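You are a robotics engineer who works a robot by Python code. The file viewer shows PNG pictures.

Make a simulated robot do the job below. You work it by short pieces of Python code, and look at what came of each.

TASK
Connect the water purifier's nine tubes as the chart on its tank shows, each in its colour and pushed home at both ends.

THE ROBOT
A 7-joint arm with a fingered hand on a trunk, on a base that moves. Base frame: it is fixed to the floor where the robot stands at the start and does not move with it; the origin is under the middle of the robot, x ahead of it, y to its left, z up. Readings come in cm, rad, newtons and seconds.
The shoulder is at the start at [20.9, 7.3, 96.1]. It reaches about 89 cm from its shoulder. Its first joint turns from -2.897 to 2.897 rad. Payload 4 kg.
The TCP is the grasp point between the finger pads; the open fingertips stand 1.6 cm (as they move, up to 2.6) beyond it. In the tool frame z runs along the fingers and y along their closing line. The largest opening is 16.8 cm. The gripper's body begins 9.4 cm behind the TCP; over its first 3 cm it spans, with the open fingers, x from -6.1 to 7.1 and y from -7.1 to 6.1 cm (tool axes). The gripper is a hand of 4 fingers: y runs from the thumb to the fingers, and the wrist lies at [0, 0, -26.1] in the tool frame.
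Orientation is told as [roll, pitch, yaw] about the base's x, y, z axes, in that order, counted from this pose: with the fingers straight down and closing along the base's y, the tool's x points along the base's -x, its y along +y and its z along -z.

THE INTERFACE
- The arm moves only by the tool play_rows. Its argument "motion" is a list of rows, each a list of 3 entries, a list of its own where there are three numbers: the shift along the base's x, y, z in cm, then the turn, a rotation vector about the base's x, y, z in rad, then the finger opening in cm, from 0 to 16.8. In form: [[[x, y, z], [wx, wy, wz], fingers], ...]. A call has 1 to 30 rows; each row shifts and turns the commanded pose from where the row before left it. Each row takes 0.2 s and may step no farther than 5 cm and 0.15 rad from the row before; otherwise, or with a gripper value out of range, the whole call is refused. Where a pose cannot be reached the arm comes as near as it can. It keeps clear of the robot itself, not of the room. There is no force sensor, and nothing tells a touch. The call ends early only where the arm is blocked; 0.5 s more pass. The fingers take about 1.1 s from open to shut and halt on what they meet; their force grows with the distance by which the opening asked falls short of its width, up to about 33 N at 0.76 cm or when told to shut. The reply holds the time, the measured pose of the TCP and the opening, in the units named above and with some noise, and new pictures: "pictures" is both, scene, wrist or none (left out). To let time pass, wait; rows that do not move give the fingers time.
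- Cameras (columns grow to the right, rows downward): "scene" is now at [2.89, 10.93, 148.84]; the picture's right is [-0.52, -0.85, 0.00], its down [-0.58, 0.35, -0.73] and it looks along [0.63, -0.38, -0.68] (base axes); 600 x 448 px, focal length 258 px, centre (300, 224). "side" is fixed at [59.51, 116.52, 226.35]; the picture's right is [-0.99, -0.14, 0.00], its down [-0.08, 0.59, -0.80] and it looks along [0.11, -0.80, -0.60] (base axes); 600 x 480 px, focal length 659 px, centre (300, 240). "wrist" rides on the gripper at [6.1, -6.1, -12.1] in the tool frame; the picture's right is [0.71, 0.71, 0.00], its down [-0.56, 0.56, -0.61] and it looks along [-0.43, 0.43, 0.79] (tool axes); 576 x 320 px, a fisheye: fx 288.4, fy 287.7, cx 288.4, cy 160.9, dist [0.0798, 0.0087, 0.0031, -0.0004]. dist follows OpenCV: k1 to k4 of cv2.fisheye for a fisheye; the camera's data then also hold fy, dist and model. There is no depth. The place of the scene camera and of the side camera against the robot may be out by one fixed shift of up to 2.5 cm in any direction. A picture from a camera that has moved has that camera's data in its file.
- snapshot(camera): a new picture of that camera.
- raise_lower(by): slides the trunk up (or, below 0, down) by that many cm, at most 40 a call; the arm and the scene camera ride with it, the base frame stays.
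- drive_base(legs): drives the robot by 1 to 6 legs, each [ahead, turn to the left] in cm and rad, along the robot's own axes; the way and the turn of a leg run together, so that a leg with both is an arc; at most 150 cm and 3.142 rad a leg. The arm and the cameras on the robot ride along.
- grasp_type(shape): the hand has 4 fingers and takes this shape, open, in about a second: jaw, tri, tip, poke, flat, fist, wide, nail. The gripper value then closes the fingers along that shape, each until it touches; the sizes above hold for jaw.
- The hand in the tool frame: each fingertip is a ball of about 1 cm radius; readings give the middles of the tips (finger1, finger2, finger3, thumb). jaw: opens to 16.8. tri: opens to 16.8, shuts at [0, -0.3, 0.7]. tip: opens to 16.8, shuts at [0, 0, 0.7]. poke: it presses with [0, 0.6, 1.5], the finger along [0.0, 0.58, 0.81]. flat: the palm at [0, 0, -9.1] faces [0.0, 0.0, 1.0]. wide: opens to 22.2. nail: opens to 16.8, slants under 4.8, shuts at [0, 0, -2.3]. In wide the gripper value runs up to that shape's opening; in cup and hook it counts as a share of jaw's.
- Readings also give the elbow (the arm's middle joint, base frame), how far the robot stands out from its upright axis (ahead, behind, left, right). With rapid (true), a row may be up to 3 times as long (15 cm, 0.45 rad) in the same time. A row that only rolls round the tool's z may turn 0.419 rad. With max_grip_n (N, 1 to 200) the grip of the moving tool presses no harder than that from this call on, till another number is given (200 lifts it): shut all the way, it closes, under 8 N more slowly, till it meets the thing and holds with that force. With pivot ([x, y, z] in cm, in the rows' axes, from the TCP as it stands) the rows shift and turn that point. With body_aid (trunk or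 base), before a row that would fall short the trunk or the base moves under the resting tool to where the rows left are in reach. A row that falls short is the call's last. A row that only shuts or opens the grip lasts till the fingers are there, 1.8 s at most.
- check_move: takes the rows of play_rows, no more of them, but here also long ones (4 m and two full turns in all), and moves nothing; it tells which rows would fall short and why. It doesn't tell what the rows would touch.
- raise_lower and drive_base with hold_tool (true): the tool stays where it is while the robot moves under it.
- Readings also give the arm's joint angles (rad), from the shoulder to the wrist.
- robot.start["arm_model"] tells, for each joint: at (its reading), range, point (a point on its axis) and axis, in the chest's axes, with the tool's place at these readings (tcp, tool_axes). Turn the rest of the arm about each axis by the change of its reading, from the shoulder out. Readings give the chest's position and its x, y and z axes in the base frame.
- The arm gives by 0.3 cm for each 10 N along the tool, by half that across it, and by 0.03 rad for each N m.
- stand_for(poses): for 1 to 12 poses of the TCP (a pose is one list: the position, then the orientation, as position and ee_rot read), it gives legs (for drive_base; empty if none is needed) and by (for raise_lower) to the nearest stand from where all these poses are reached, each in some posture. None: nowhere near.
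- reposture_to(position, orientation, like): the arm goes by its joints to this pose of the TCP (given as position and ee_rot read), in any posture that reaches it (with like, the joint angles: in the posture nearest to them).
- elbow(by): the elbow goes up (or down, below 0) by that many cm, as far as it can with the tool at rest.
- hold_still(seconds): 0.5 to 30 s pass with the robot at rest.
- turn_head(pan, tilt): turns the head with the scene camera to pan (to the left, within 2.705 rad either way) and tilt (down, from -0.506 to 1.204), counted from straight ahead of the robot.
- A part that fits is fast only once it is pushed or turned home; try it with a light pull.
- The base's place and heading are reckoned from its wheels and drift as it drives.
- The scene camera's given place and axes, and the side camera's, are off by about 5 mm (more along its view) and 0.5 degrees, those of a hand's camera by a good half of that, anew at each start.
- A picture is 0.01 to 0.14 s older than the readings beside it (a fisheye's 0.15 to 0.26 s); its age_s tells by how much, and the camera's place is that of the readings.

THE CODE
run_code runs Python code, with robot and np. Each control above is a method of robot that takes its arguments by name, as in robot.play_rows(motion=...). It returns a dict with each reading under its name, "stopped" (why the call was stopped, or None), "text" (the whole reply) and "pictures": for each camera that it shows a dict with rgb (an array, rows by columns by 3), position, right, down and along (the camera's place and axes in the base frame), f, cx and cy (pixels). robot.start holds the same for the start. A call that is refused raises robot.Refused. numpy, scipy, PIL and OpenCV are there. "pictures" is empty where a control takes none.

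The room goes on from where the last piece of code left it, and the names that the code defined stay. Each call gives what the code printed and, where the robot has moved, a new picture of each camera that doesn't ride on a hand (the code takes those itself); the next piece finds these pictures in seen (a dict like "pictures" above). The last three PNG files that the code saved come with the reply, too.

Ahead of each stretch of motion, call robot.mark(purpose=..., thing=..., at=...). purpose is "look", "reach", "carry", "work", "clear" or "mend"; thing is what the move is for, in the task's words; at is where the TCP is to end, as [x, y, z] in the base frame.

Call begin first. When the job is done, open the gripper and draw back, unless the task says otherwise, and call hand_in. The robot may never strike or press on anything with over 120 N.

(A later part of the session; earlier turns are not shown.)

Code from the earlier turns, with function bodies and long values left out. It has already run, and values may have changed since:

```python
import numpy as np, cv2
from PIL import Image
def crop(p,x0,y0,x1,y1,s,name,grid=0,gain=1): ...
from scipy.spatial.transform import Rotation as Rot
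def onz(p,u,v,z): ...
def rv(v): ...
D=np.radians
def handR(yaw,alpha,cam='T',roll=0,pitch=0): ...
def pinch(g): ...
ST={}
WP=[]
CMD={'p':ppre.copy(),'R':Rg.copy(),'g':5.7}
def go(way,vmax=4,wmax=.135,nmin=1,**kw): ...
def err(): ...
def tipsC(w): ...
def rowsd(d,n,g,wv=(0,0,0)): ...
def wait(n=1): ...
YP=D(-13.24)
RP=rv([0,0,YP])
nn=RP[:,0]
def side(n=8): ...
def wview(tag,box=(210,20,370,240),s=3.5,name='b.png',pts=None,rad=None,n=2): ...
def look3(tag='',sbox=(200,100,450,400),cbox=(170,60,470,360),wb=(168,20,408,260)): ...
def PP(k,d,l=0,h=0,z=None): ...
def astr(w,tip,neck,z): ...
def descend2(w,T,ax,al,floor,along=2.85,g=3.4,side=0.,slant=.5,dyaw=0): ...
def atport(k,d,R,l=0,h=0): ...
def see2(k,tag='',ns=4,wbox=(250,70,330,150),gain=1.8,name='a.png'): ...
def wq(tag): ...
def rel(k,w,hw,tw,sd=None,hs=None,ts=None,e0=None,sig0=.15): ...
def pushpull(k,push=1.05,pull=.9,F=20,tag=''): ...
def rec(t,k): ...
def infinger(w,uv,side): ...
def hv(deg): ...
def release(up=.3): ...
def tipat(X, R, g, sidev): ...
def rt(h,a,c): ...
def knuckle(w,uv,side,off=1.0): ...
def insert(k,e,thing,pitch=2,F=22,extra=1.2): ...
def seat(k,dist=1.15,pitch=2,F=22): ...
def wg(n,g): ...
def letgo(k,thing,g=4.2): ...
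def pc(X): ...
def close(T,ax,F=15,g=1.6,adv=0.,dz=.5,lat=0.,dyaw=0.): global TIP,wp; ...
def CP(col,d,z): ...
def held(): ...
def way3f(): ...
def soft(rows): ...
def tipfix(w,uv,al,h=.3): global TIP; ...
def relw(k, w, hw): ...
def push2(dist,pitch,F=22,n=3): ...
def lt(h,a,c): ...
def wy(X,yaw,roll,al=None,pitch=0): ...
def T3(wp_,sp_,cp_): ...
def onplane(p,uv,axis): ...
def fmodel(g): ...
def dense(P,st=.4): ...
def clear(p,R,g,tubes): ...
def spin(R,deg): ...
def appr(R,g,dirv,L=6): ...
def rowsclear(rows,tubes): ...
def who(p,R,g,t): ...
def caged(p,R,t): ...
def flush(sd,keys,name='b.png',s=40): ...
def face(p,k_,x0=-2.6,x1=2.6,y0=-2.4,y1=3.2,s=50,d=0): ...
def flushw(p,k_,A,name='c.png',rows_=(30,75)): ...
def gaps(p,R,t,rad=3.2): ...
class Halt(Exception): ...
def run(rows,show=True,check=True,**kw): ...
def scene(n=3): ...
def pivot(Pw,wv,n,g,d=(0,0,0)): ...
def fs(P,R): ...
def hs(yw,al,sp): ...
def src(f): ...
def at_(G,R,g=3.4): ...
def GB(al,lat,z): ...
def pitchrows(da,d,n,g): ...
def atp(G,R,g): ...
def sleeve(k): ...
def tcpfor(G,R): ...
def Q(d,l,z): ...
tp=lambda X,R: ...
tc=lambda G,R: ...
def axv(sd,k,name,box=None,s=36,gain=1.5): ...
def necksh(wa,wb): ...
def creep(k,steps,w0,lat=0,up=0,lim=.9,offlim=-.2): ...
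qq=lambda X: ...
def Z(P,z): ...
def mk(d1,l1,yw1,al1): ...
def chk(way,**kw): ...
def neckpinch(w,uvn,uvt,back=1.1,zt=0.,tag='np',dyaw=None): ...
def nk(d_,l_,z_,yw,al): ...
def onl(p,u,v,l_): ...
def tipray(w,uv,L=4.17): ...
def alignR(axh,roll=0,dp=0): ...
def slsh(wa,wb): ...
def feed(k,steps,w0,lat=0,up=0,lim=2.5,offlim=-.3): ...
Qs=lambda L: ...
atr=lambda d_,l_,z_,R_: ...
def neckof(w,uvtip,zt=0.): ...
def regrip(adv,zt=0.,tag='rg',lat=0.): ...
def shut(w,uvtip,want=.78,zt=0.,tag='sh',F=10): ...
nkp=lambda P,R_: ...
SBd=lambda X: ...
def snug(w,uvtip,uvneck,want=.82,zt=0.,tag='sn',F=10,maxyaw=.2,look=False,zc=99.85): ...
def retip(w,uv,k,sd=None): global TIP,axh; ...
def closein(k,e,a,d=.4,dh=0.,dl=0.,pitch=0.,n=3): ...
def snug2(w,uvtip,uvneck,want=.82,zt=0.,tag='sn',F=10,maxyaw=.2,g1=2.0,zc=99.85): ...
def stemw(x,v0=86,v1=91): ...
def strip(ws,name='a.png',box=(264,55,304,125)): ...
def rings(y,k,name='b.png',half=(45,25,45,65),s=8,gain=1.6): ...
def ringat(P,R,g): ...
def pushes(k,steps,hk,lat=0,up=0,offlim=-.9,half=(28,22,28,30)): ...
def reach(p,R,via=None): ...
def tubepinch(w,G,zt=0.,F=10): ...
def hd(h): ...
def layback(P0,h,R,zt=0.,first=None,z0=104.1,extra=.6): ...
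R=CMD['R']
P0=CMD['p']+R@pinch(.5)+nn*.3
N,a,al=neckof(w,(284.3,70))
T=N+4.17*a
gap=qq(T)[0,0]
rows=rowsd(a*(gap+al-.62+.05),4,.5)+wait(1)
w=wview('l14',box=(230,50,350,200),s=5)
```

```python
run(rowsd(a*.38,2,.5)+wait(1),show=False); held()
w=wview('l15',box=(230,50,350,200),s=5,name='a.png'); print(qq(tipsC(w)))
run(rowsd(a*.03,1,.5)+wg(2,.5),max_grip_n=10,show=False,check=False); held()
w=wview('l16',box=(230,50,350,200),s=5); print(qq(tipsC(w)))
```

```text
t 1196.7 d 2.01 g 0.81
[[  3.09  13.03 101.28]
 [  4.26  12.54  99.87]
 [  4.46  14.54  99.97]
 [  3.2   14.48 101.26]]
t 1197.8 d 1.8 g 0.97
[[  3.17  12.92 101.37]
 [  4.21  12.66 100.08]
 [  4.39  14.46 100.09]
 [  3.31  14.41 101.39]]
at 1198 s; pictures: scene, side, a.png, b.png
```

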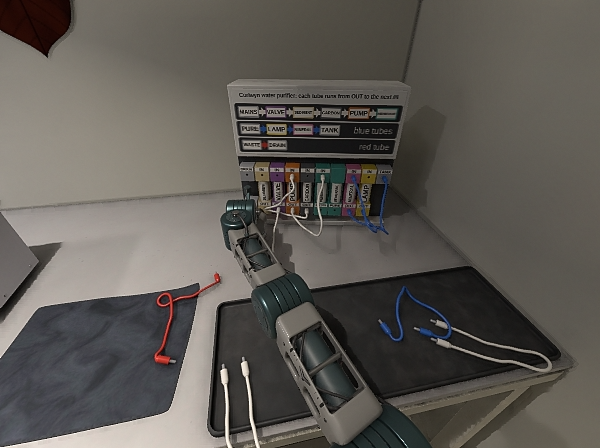

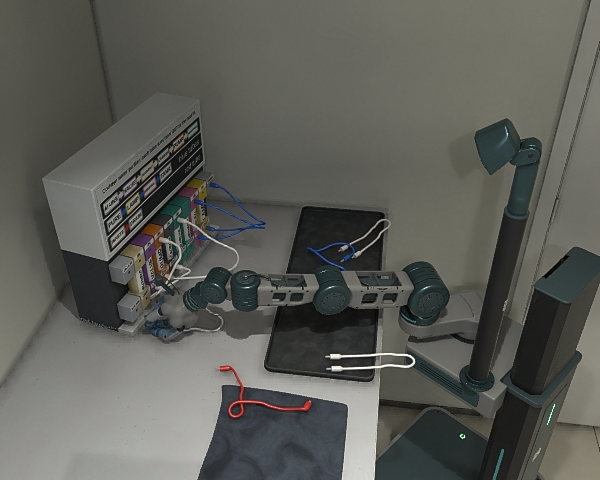

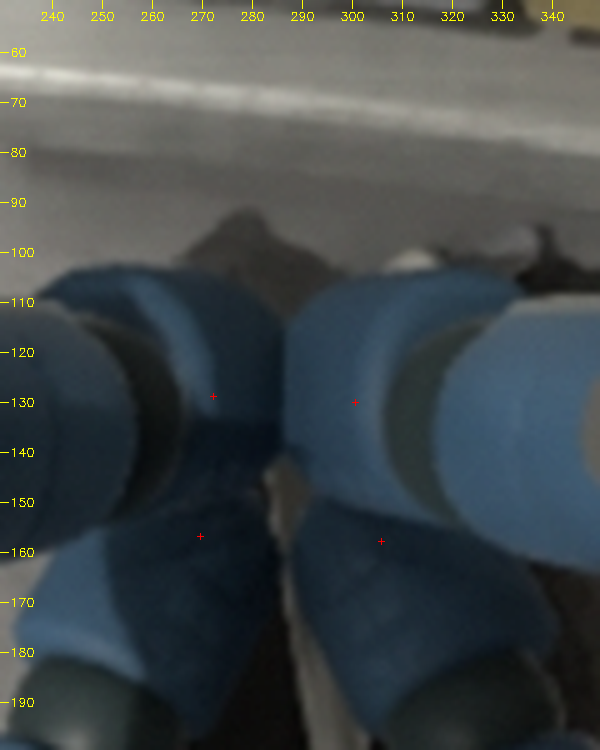

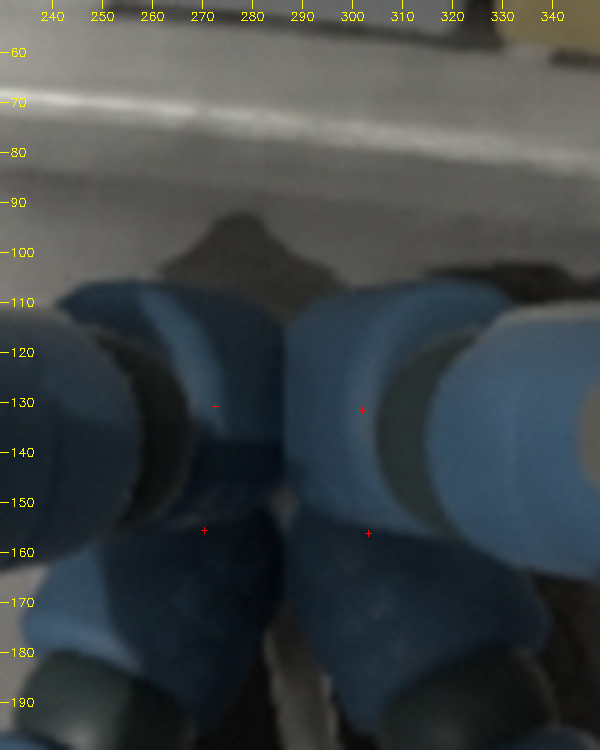

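```python
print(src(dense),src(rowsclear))
def facegap(p,R,g):
    Pt=dense(p,R,g); q=qq(Pt[:,:3]) if Pt.shape[1]>=3 else None
    m=(q[:,1]<18.8); return q[m][np.argmin(q[m][:,0])].round(1)
try:
    for P,h,g in ((Q(5.1,15.4,104.3),45,.5),(Q(7.8,12.7,100),45,.5),(Q(8.0,12.5,101),45,2.8),(Q(4.3,13.5,100),7,.5)):
        R=handR(YP+D(h),D(43)); print(h,g,facegap(at_(P,R,g),R,g))
except Exception as ex: print(ex)
```

```text
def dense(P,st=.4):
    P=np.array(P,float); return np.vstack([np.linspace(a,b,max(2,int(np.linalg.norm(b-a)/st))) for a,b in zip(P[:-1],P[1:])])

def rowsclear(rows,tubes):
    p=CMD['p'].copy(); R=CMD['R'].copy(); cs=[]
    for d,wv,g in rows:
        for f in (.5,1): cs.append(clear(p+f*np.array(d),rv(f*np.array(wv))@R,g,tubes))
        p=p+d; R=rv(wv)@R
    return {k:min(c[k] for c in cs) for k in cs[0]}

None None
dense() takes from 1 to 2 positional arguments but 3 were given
at 1198 s; pictures: none, as the robot has not moved
```

```python
TB={'b2':dense([Q(2.8,5,106),Q(8,4.5,105),Q(14,2,102),Q(19,0,99.6)]),'Wd':dense([Q(4,0,104.5),Q(2,5,104.5),Q(2.1,10,106.2),Q(4.7,8.2,108.4),Q(5,5.4,109.7)])}
for P,h,g in ((Q(5.1,15.4,104.3),45,.5),(Q(5.8,15.4,104.3),42,.5),(Q(7.8,12.7,100),45,.5),(Q(8.0,12.5,101),45,2.8),(Q(8.7,12.5,101),45,2.8),(Q(4.3,13.5,100),7,.5)):
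    R=handR(YP+D(h),D(43)); print(h,g,clear(at_(P,R,g),R,g,TB))
```

```text
45 0.5 {'b2': 3.1, 'Wd': 1.5, 'tab': 4.2, 'face': 2.4}
42 0.5 {'b2': 3.4, 'Wd': 2.4, 'tab': 4.2, 'face': 3.2}
45 0.5 {'b2': 0.2, 'Wd': 1.4, 'tab': -0.1, 'face': 5.1}
45 2.8 {'b2': 0.2, 'Wd': 0.2, 'tab': 0.9, 'face': 4.0}
45 2.8 {'b2': 0.5, 'Wd': 0.7, 'tab': 0.9, 'face': 4.7}
7 0.5 {'b2': 4.1, 'Wd': 0.8, 'tab': -0.1, 'face': 2.1}
at 1198 s; pictures: none, as the robot has not moved
```

```python
robot.mark(purpose='mend',thing='white tube: lay the buckled plug out straight',at=[float(x) for x in Q(8,12.5,100)])
R1=handR(YP+D(20),D(43)); R2=handR(YP+D(45),D(43))
go([(at_(Q(5.2,14.0,102.6),R1,.5),R1,.5),(at_(Q(5.2,15.4,105.0),R2,.5),R2,.5)],vmax=1.4,wmax=.09,show=False); run(wait(2),show=False); held()
w=wview('l17',box=(220,40,360,220),s=4.5); sd=side(6); crop(sd,125,290,200,355,12,'a.png',grid=5,gain=1.2)
```

```text
t 1200.7 d 1.75 g 0.98
at 1203 s; pictures: scene, side, b.png, a.png
```

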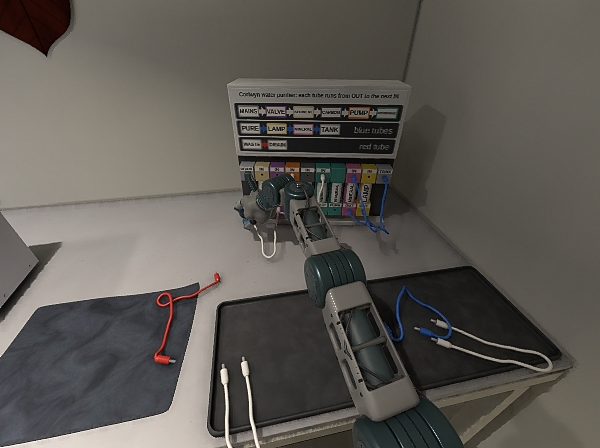

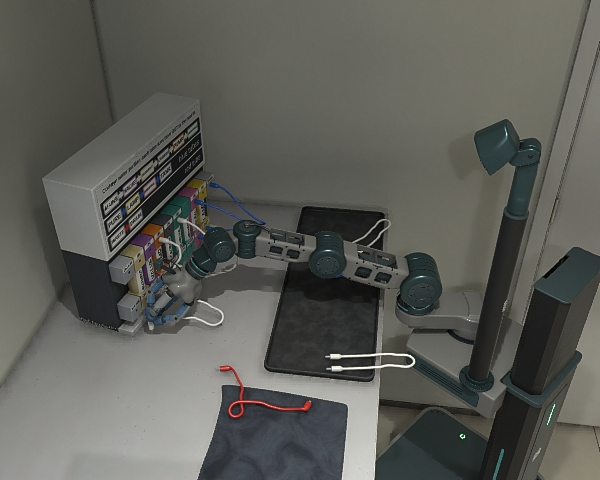

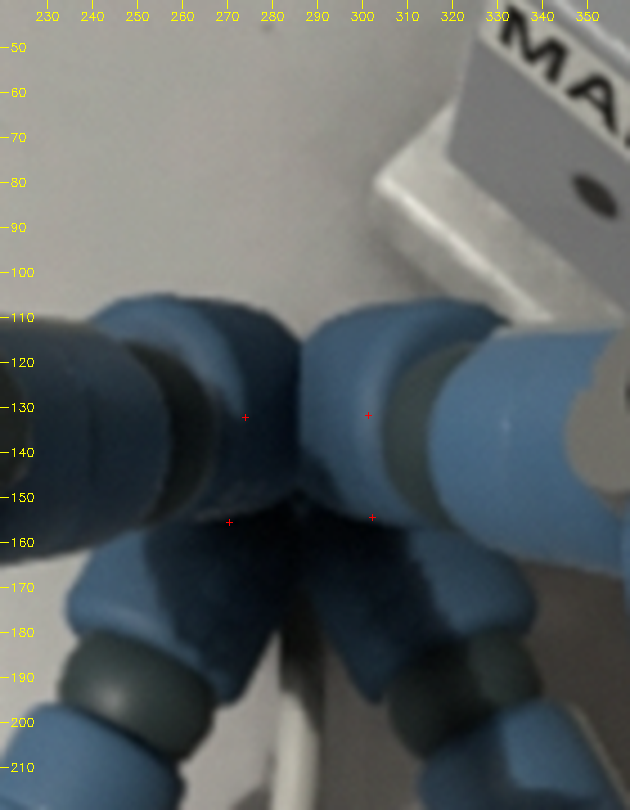

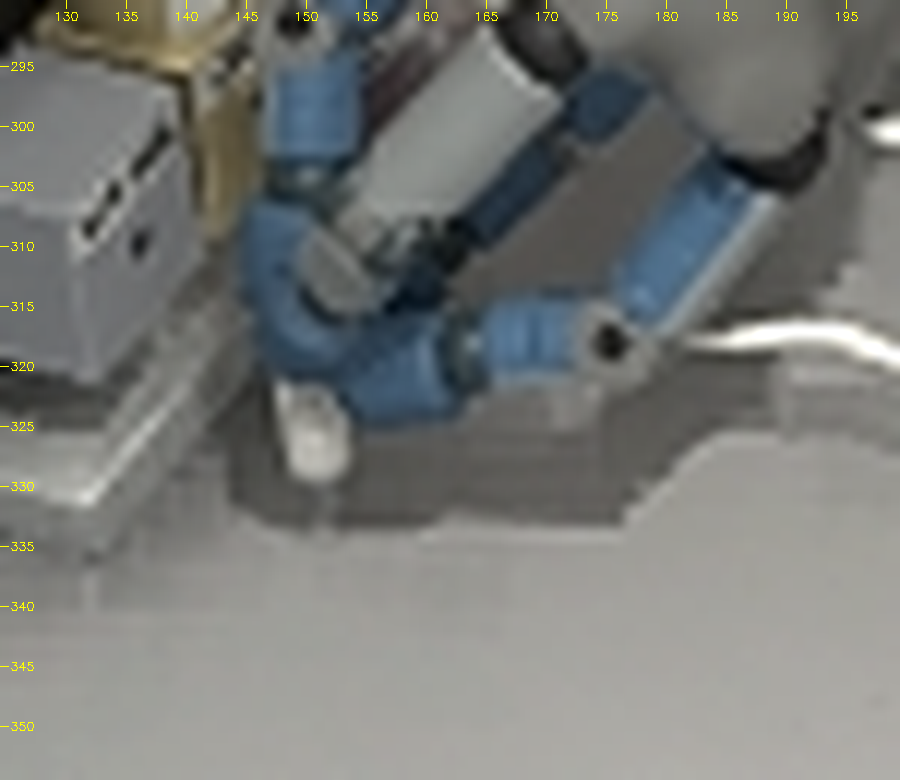

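```python
R=CMD['R']; a=hd(45); P0=Q(5.2,15.4,0); way=[]
for b,z in ((.1,104.0),(.7,103.65),(2.0,103.0),(3.4,101.6),(4.3,99.95)): way.append((at_(Z(P0-b*a,z),R,.5),R,.5))
go(way,vmax=1.3,wmax=.07,show=False); run(wait(1),show=False); held()
w=wview('l18',box=(220,40,360,220),s=4.5)
sd=side(8); crop(sd,125,280,240,360,9,'a.png',grid=10,gain=1.2)
```

```text
t 1206.5 d 1.75 g 0.98
at 1207 s; pictures: scene, side, b.png, a.png
```

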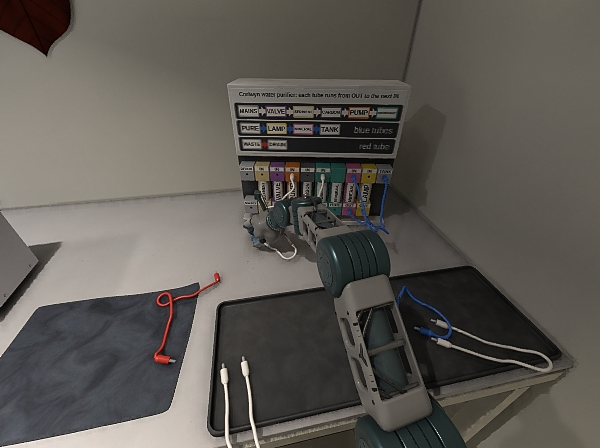

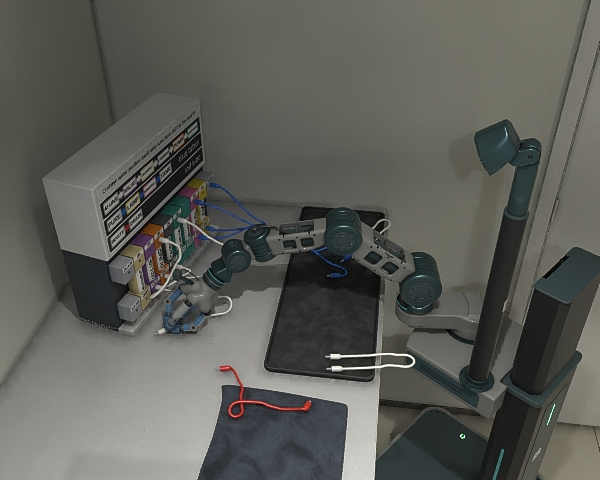

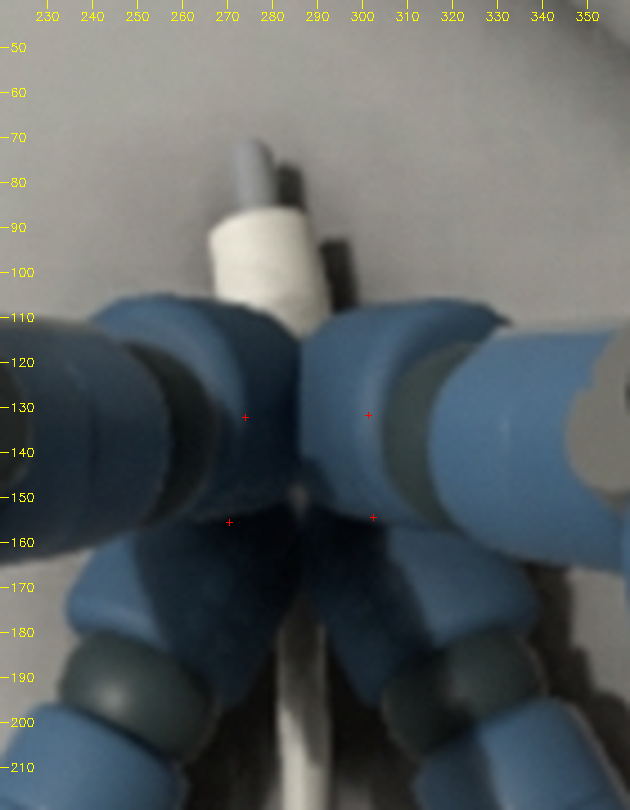

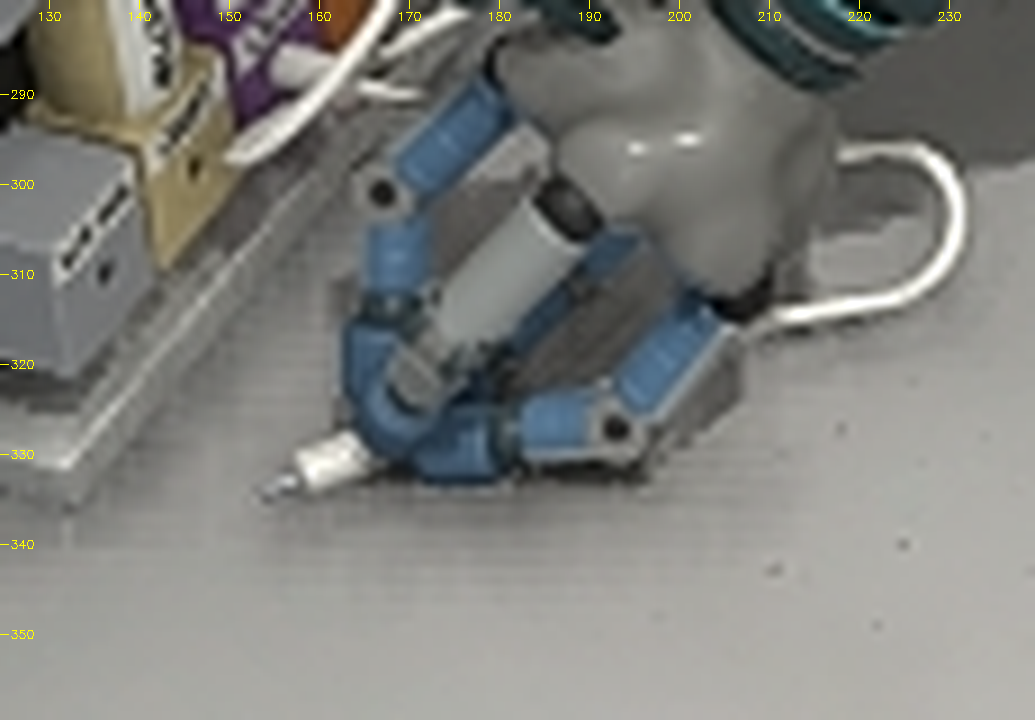

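```python
robot.mark(purpose='reach',thing='white tube plug (neck)',at=[float(x) for x in CMD['p']])
R=CMD['R']; P0=CMD['p']+R@pinch(.5)
run(rowsd(at_(Z(P0,100.2),R,2.8)-CMD['p'],2,2.8)+rowsd([0,0,.5],1,2.8)+wg(1,2.8),show=False,check=False)
w=wview('l19',box=(220,40,360,220),s=5)
```

```text
at 1208 s; pictures: scene, side, b.png
```

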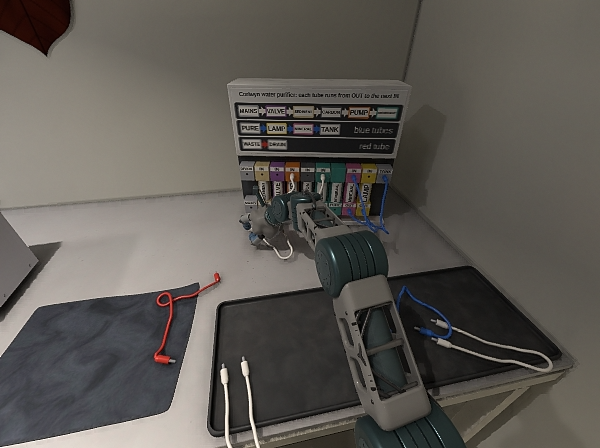

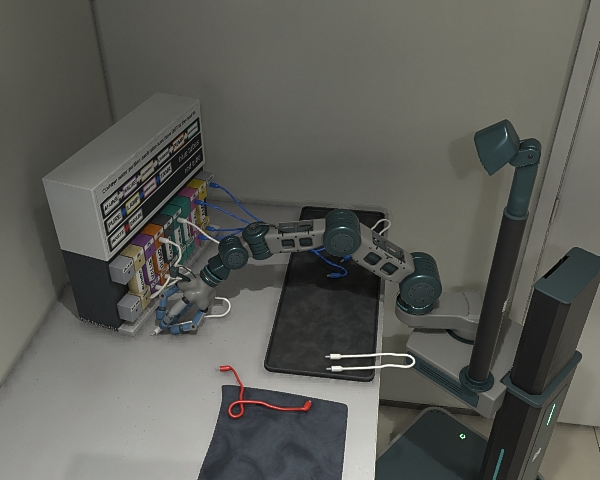

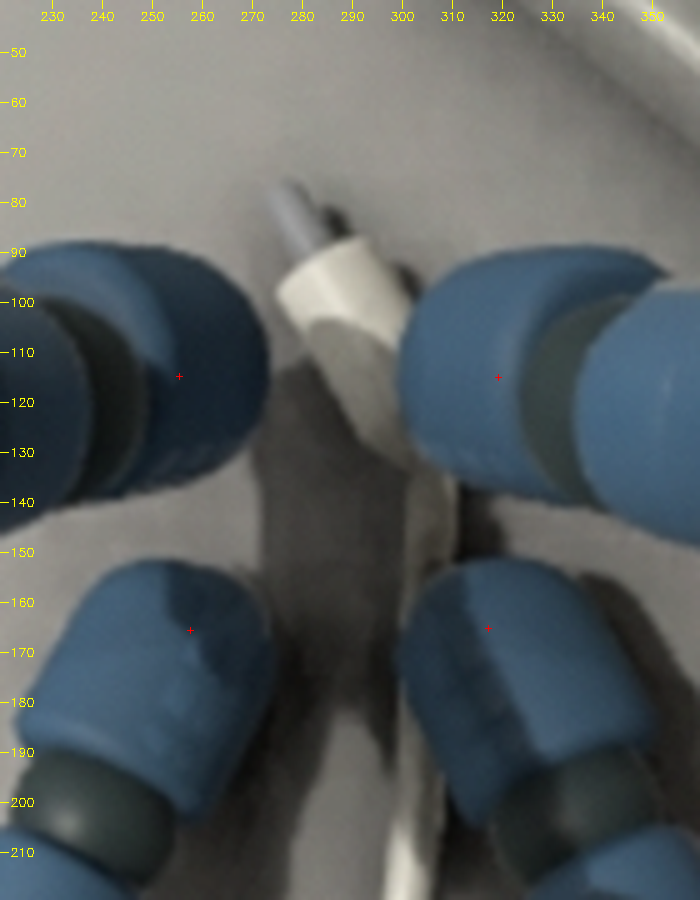

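```python
T=onz(w,276.5,76,99.75); N=onz(w,306.5,134,99.7); a=(T-N); print(np.linalg.norm(a),qq(T),qq(N)); a[2]=0; a/=np.linalg.norm(a)
off=(w['pt']+w['Rt']@pinch(2.8))-(CMD['p']+CMD['R']@pinch(2.8)); off[2]=0
R=handR(YP+D(58),D(43)); g=3.4; P0=CMD['p']+CMD['R']@pinch(2.8)
go([(at_(Z(P0+(N-P0)*.15,101.3),CMD['R'],3.0),CMD['R'],3.0),(at_(Z(N-hd(52)*1.0-off,101.3),R,g),R,g)],vmax=1.2,wmax=.1,show=False)
w=wview('l20',box=(220,40,360,220),s=5); print(qq(tipsC(w)))
```

```text
4.294436992099524 [[ 4.23 16.24 99.75]] [[ 5.78 12.23 99.7 ]]
[[  3.65  12.47 104.02]
 [  5.11  10.32 101.18]
 [  8.15  12.64 101.3 ]
 [  6.57  14.63 103.99]]
at 1209 s; pictures: scene, side, b.png
```

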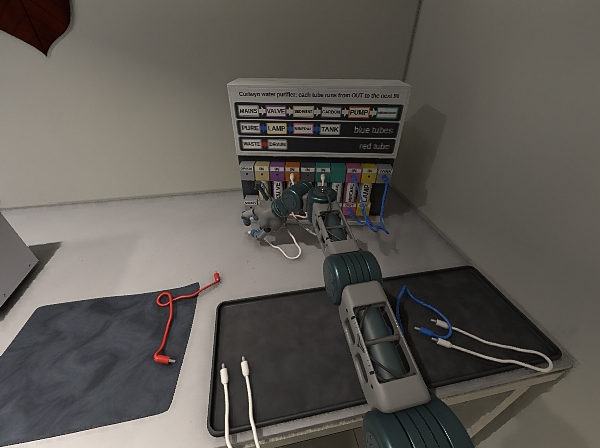

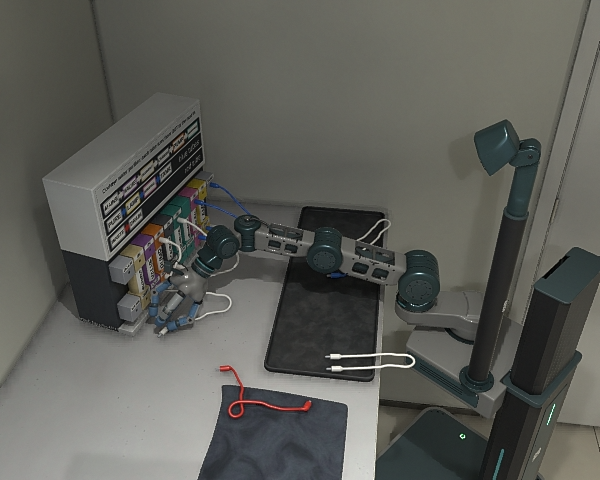

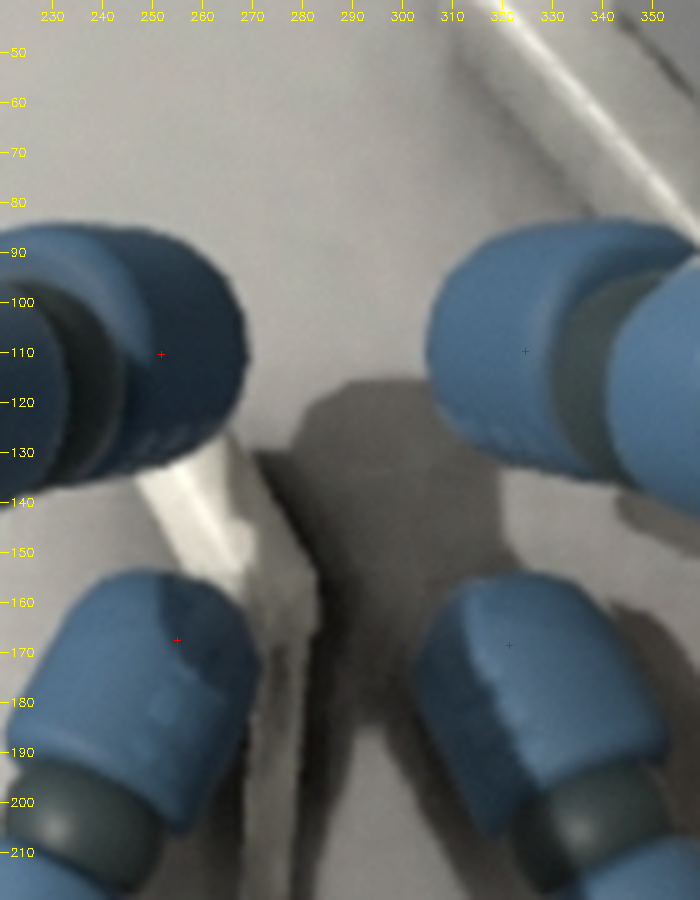

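```python
N=onz(w,276,167,99.7); print(qq(N))
Image.fromarray(cv2.resize(np.clip(w['rgb']*1.5,0,255).astype(np.uint8),None,fx=2,fy=2,interpolation=cv2.INTER_CUBIC)).save('a.png')
sd=side(8); crop(sd,135,270,245,350,9,'b.png',grid=10,gain=1.2); sc=scene(4); crop(sc,230,180,330,270,9,'c.png',grid=10,gain=1.4)
```

```text
[[ 7.08 12.16 99.7 ]]
at 1209 s; pictures: a.png, b.png, c.png
```

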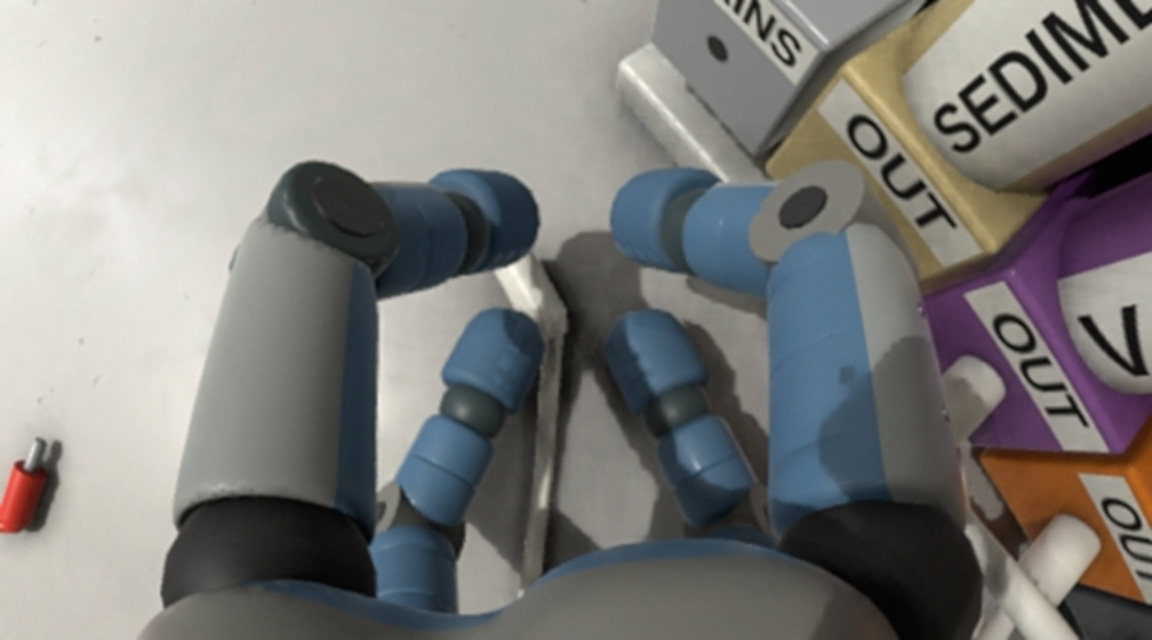

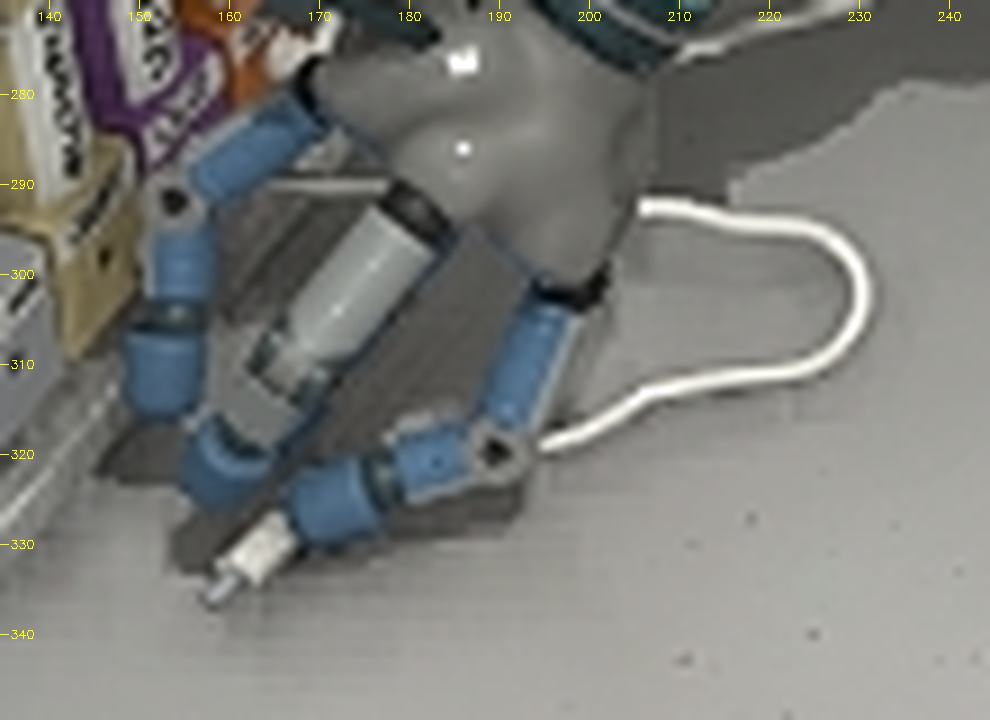

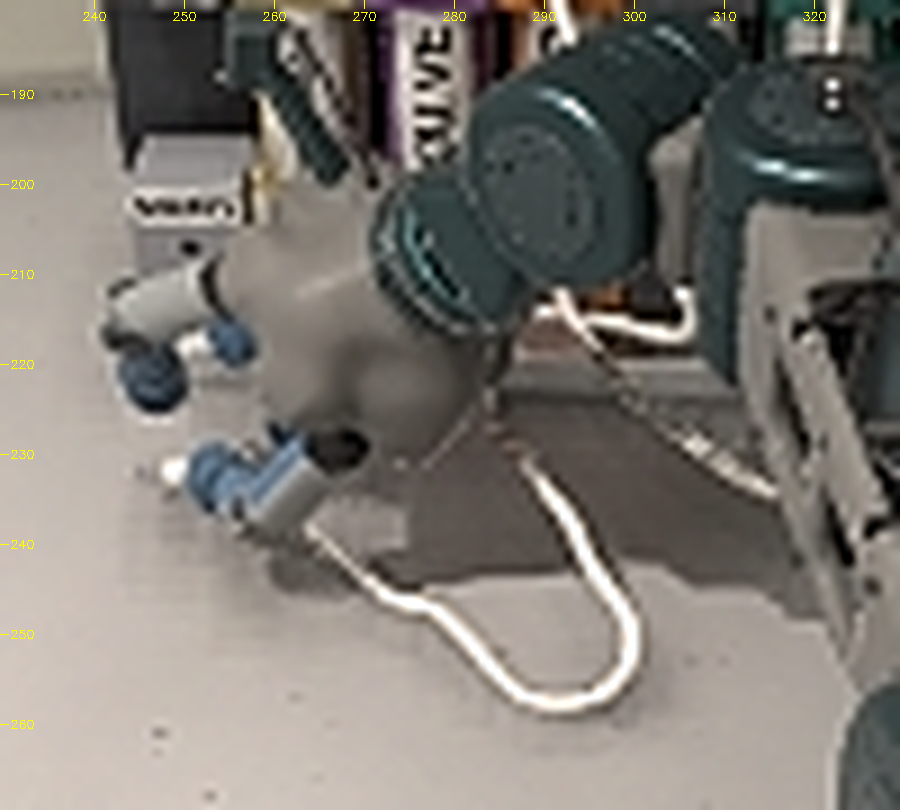

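```python
R=CMD['R']; off=(w['pt']+w['Rt']@pinch(3.4))-(CMD['p']+R@pinch(3.4)); off[2]=0; a=hd(58); lf=hd(148)
P=N-.75*a+.4*lf-off; p1=at_(Z(P,100.08),R,3.4); d0=p1-CMD['p']; print(d0)
run(rowsd(d0*[.5,.5,.1],1,3.4)+rowsd(d0*[.4,.4,.35],1,3.4)+rowsd(d0*[.1,.1,.55],1,3.4)+wg(1,3.4),show=False,check=False)
w=wview('l21',box=(220,40,360,220),s=5); print(qq(tipsC(w)))
```

```text
[-1.06  0.47 -1.22]
[[  4.73  12.69 102.9 ]
 [  6.3   10.64 100.24]
 [  9.23  12.87 100.18]
 [  7.65  14.85 102.87]]
at 1210 s; pictures: scene, side, b.png
```

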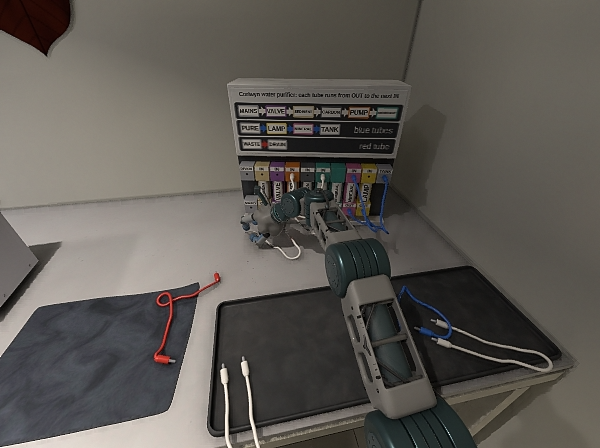

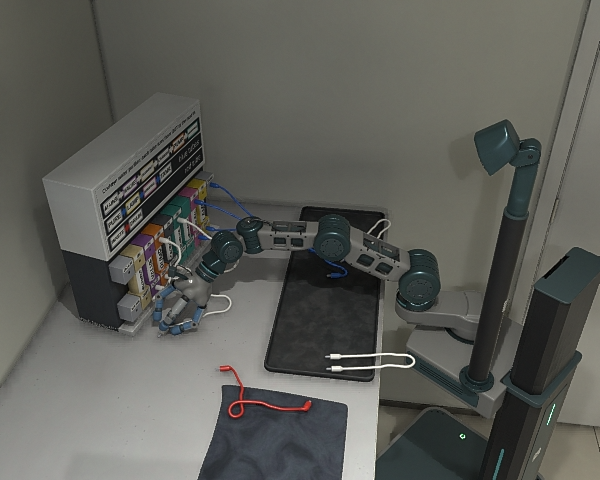

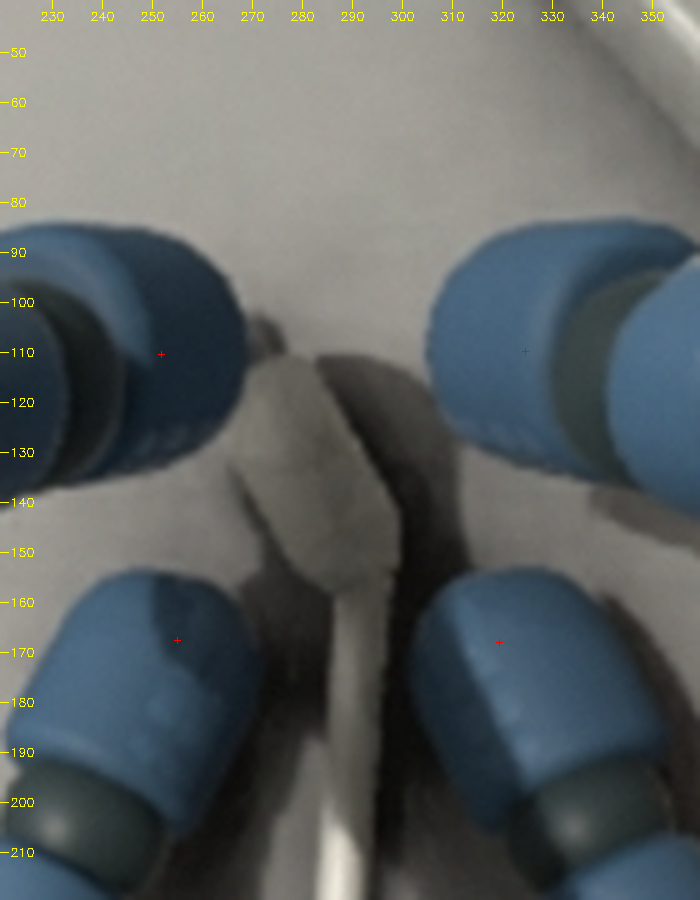

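```python
R=CMD['R']; P0=CMD['p']+R@pinch(3.4)
p1=at_(Z(P0+.6*lf-.1*a,99.95),R,1.7); p2=at_(Z(P0+2.1*lf-.45*a,99.95),R,1.7)
run(rowsd(p1-CMD['p'],2,1.7)+rowsd(p2-p1,3,1.7)+wg(1,1.7),show=False,check=False)
w=wview('l22',box=(220,40,360,220),s=5); print(qq(tipsC(w)))
```

```text
[[  7.87  13.06 101.95]
 [  8.9   11.66 100.06]
 [ 10.81  13.12 100.12]
 [  9.89  14.57 101.93]]
at 1213 s; pictures: scene, side, b.png
```

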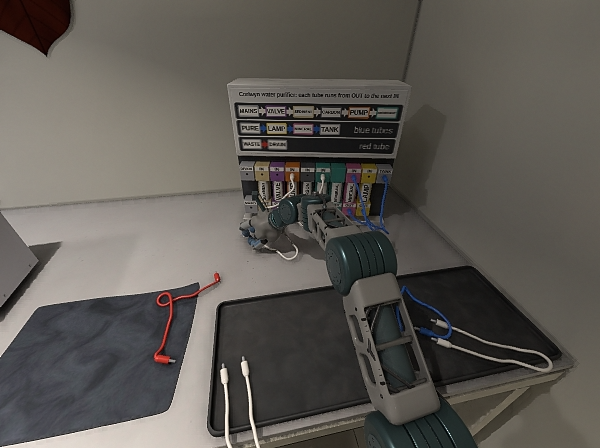

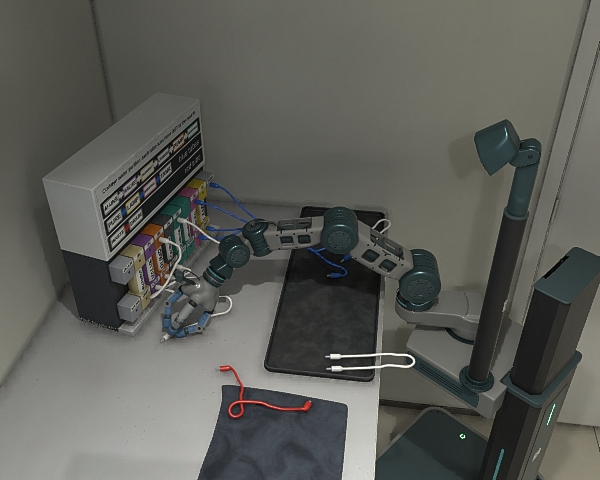

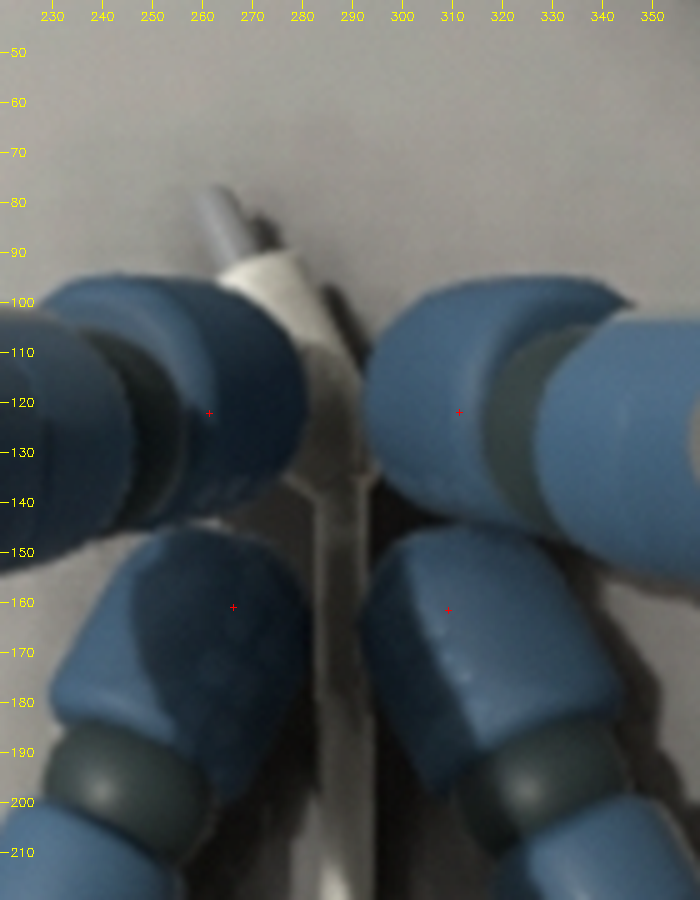

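```python
T=onz(w,261.5,77,99.75); B=onz(w,288,137.5,99.7); a=T-B; print(np.linalg.norm(a)); a[2]=0; a/=np.linalg.norm(a); h=np.degrees(np.arctan2(*(RP.T@a)[[1,0]])); print(h)
R=handR(YP+D(h),D(43)); off=(w['pt']+w['Rt']@pinch(1.7))-(CMD['p']+CMD['R']@pinch(1.7)); off[2]=0
P=B-.7*a+.15*hd(h+90)-off
go([(at_(Z(P,100.0),R,2.1),R,2.1)],vmax=1.0,wmax=.09,show=False); run(wait(1),show=False)
w=wview('l23',box=(220,40,360,220),s=5); print(qq(tipsC(w)))
```

```text
4.139400254026069
76.22376592820532
Traceback (most recent call last):
  File "code575", line 4, in <module>
    go([(at_(Z(P,100.0),R,2.1),R,2.1)],vmax=1.0,wmax=.09,show=False); run(wait(1),show=False)
    ~~^^^^^^^^^^^^^^^^^^^^^^^^^^^^^^^^^^^^^^^^^^^^^^^^^^^^^^^^^^^^^^
  File "code17", line 22, in go
    def go(way,vmax=4,wmax=.135,nmin=1,**kw): return run(plan(way,vmax,wmax,nmin),**kw)
                                                     ~~~^^^^^^^^^^^^^^^^^^^^^^^^^^^^^^^
  File "code225", line 5, in run
    if not t.startswith('every row'): raise Halt('NOT RUN: '+t[:400])
                                      ^^^^^^^^^^^^^^^^^^^^^^^^^^^^^^^
Halt: NOT RUN: would fall short: row 4 (row 4: the arm can't take that pose from this posture; short by 0.3 cm and 0.07 rad; no clear posture reaches the last pose from here; it does with the base 10.0 cm ahead and 0.0 to the left; it does with the tool turned by [0.087, -0.209, -0.14] rad about the base axes; with body_aid the robot looks for a place from which the rows are in reach)
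fingertips at the last pose
at 1213 s; pictures: scene, side
```

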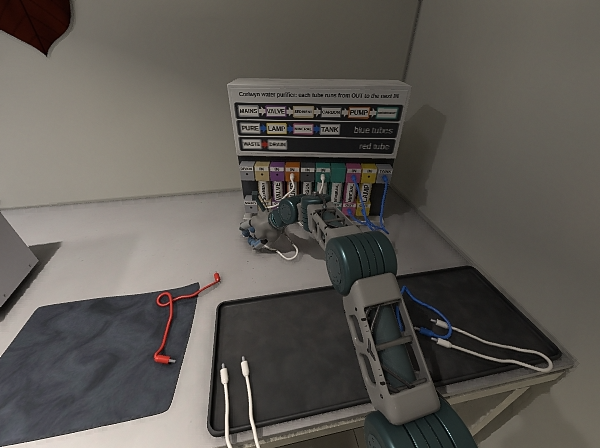

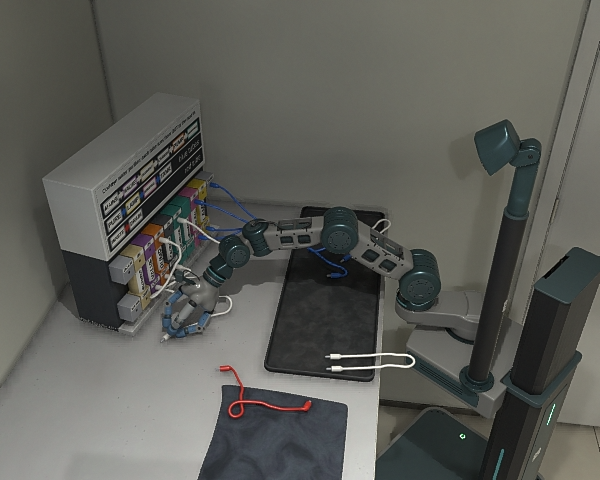

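```python
print(ST['joint angles'],qq(T),qq(B)); z=RP.T@w['Rt'][:,2]; print(np.degrees(np.arctan2(z[1],z[0])),np.degrees(np.arcsin(-z[2])),np.degrees(Rot.from_matrix(w['Rt']@CMD['R'].T).as_rotvec())@RP)
for x in WP[-7:]:
    z=RP.T@x['Rt'][:,2]; print(x['tag'],np.degrees(np.arctan2(z[1],z[0])).round(1),np.degrees(np.arcsin(-z[2])).round(1),x['st']['joint angles'])
```

```text
[-0.642, -0.077, 0.852, 1.042, -0.489, 0.475, 2.143] [[ 7.99 17.57 99.75]] [[ 8.97 13.55 99.7 ]]
53.01101870001925 43.22068436270839 [-0.29 -0.03 -4.82]
l16 6.6 43.2 [-0.991, -0.01, 1.251, 0.307, 0.485, 0.764, 2.344]
l17 42.8 43.2 [-0.744, -0.021, 1.11, 0.4, -0.408, 0.812, 2.382]
l18 42.7 43.2 [-0.724, -0.024, 0.801, 1.136, -0.316, 0.408, 2.196]
l19 42.7 43.2 [-0.728, -0.024, 0.817, 1.063, -0.321, 0.464, 2.217]
l20 52.9 43.3 [-0.663, 0.002, 1.168, 0.389, -0.674, 0.764, 2.36]
l21 52.9 43.2 [-0.646, -0.045, 0.984, 0.78, -0.552, 0.593, 2.211]
l22 53.0 43.2 [-0.642, -0.077, 0.852, 1.042, -0.489, 0.475, 2.143]
at 1213 s; pictures: none, as the robot has not moved
```

```python
CMD['R']=rv([0,0,D(-4.8)])@CMD['R']; R=CMD['R']
off=(w['pt']+w['Rt']@pinch(1.7))-(CMD['p']+R@pinch(1.7)); print(RP.T@off); off[2]=0
robot.mark(purpose='mend',thing='white tube: swing the plug into line',at=[float(x) for x in Q(11.2,13.3,100)])
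P0=CMD['p']+R@pinch(1.7); L0=(B-(P0+off))@hd(53); print(L0)
run(rowsd(at_(Z(P0,99.86),R,.5)-CMD['p'],1,.5)+wg(2,.5),max_grip_n=10,show=False,check=False); held()
def np_(r,h,z): return at_(Z(T-r*hd(h)-L0*hd(53)-off,z),R,.5)
go([(np_(3.8,72,101.3),R,.5),(np_(2.9,60,102.7),R,.5),(np_(3.7,51,101.6),R,.5),(np_(4.4,50,99.95),R,.5)],vmax=1.1,show=False); run(wait(1),show=False); held()
w=wview('l23',box=(220,40,360,220),s=5); print(qq(tipsC(w)))
```

```text
[-0.09 -0.58  0.06]
1.3544217249223247
t 1213.7 d 1.85 g 0.96
t 1215.7 d 1.85 g 0.98
[[ 10.41  13.27 101.37]
 [ 10.82  12.39 100.02]
 [ 12.35  13.43  99.93]
 [ 11.57  14.14 101.29]]
at 1216 s; pictures: scene, side, b.png
```

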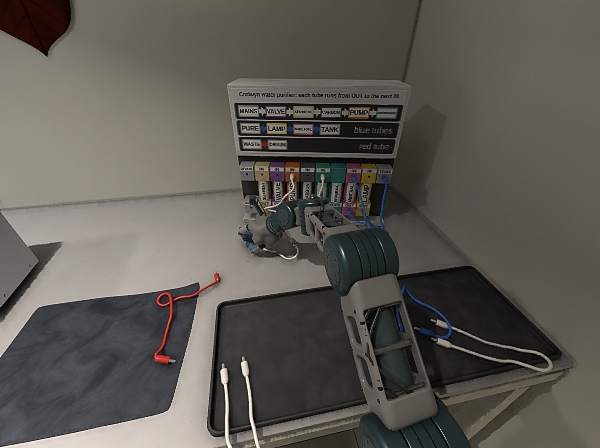

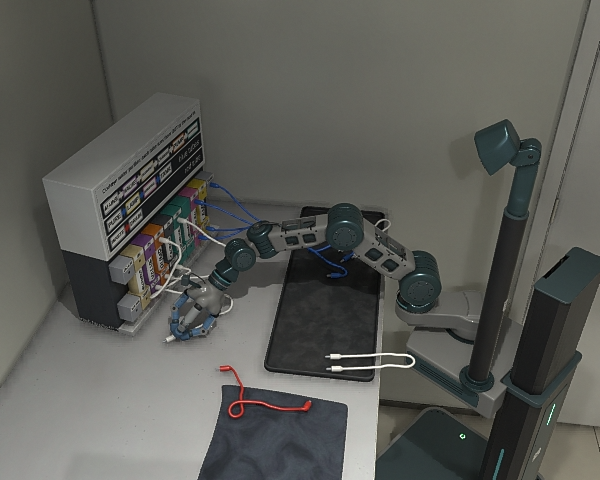

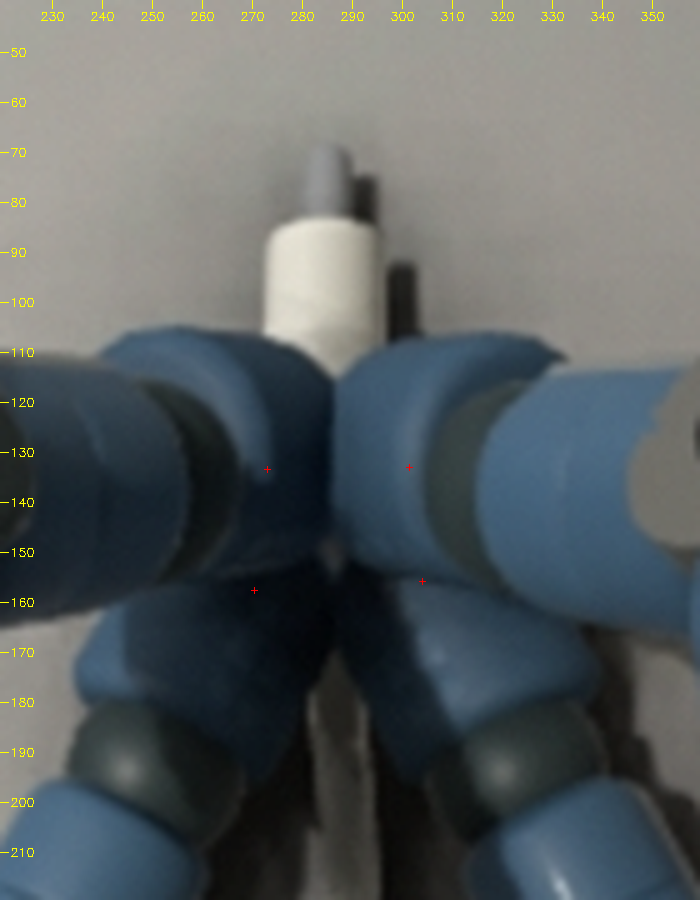

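```python
N,a,al=neckof(w,(285.5,68))
robot.mark(purpose='reach',thing='white tube plug (neck)',at=[float(x) for x in CMD['p']+a*.8])
R=CMD['R']; P0=CMD['p']+R@pinch(.5)
p1=at_(Z(P0,99.97),R,1.7); p2=at_(Z(P0+a*(al-.6),99.97),R,1.7)
run(rowsd(p1-CMD['p'],1,1.7)+wg(1,1.7)+rowsd(p2-p1,2,1.7)+wg(1,1.7),show=False,check=False)
w=wview('l24',box=(220,40,360,220),s=5); print(qq(tipsC(w)))
```

```text
neck ahead of tips 1.33 h 0.23 hand [-0.21  0.11  1.72]
[[  9.1   14.06 101.85]
 [ 10.15  12.67  99.99]
 [ 12.11  14.15 100.06]
 [ 11.13  15.53 101.87]]
at 1217 s; pictures: scene, side, b.png
```

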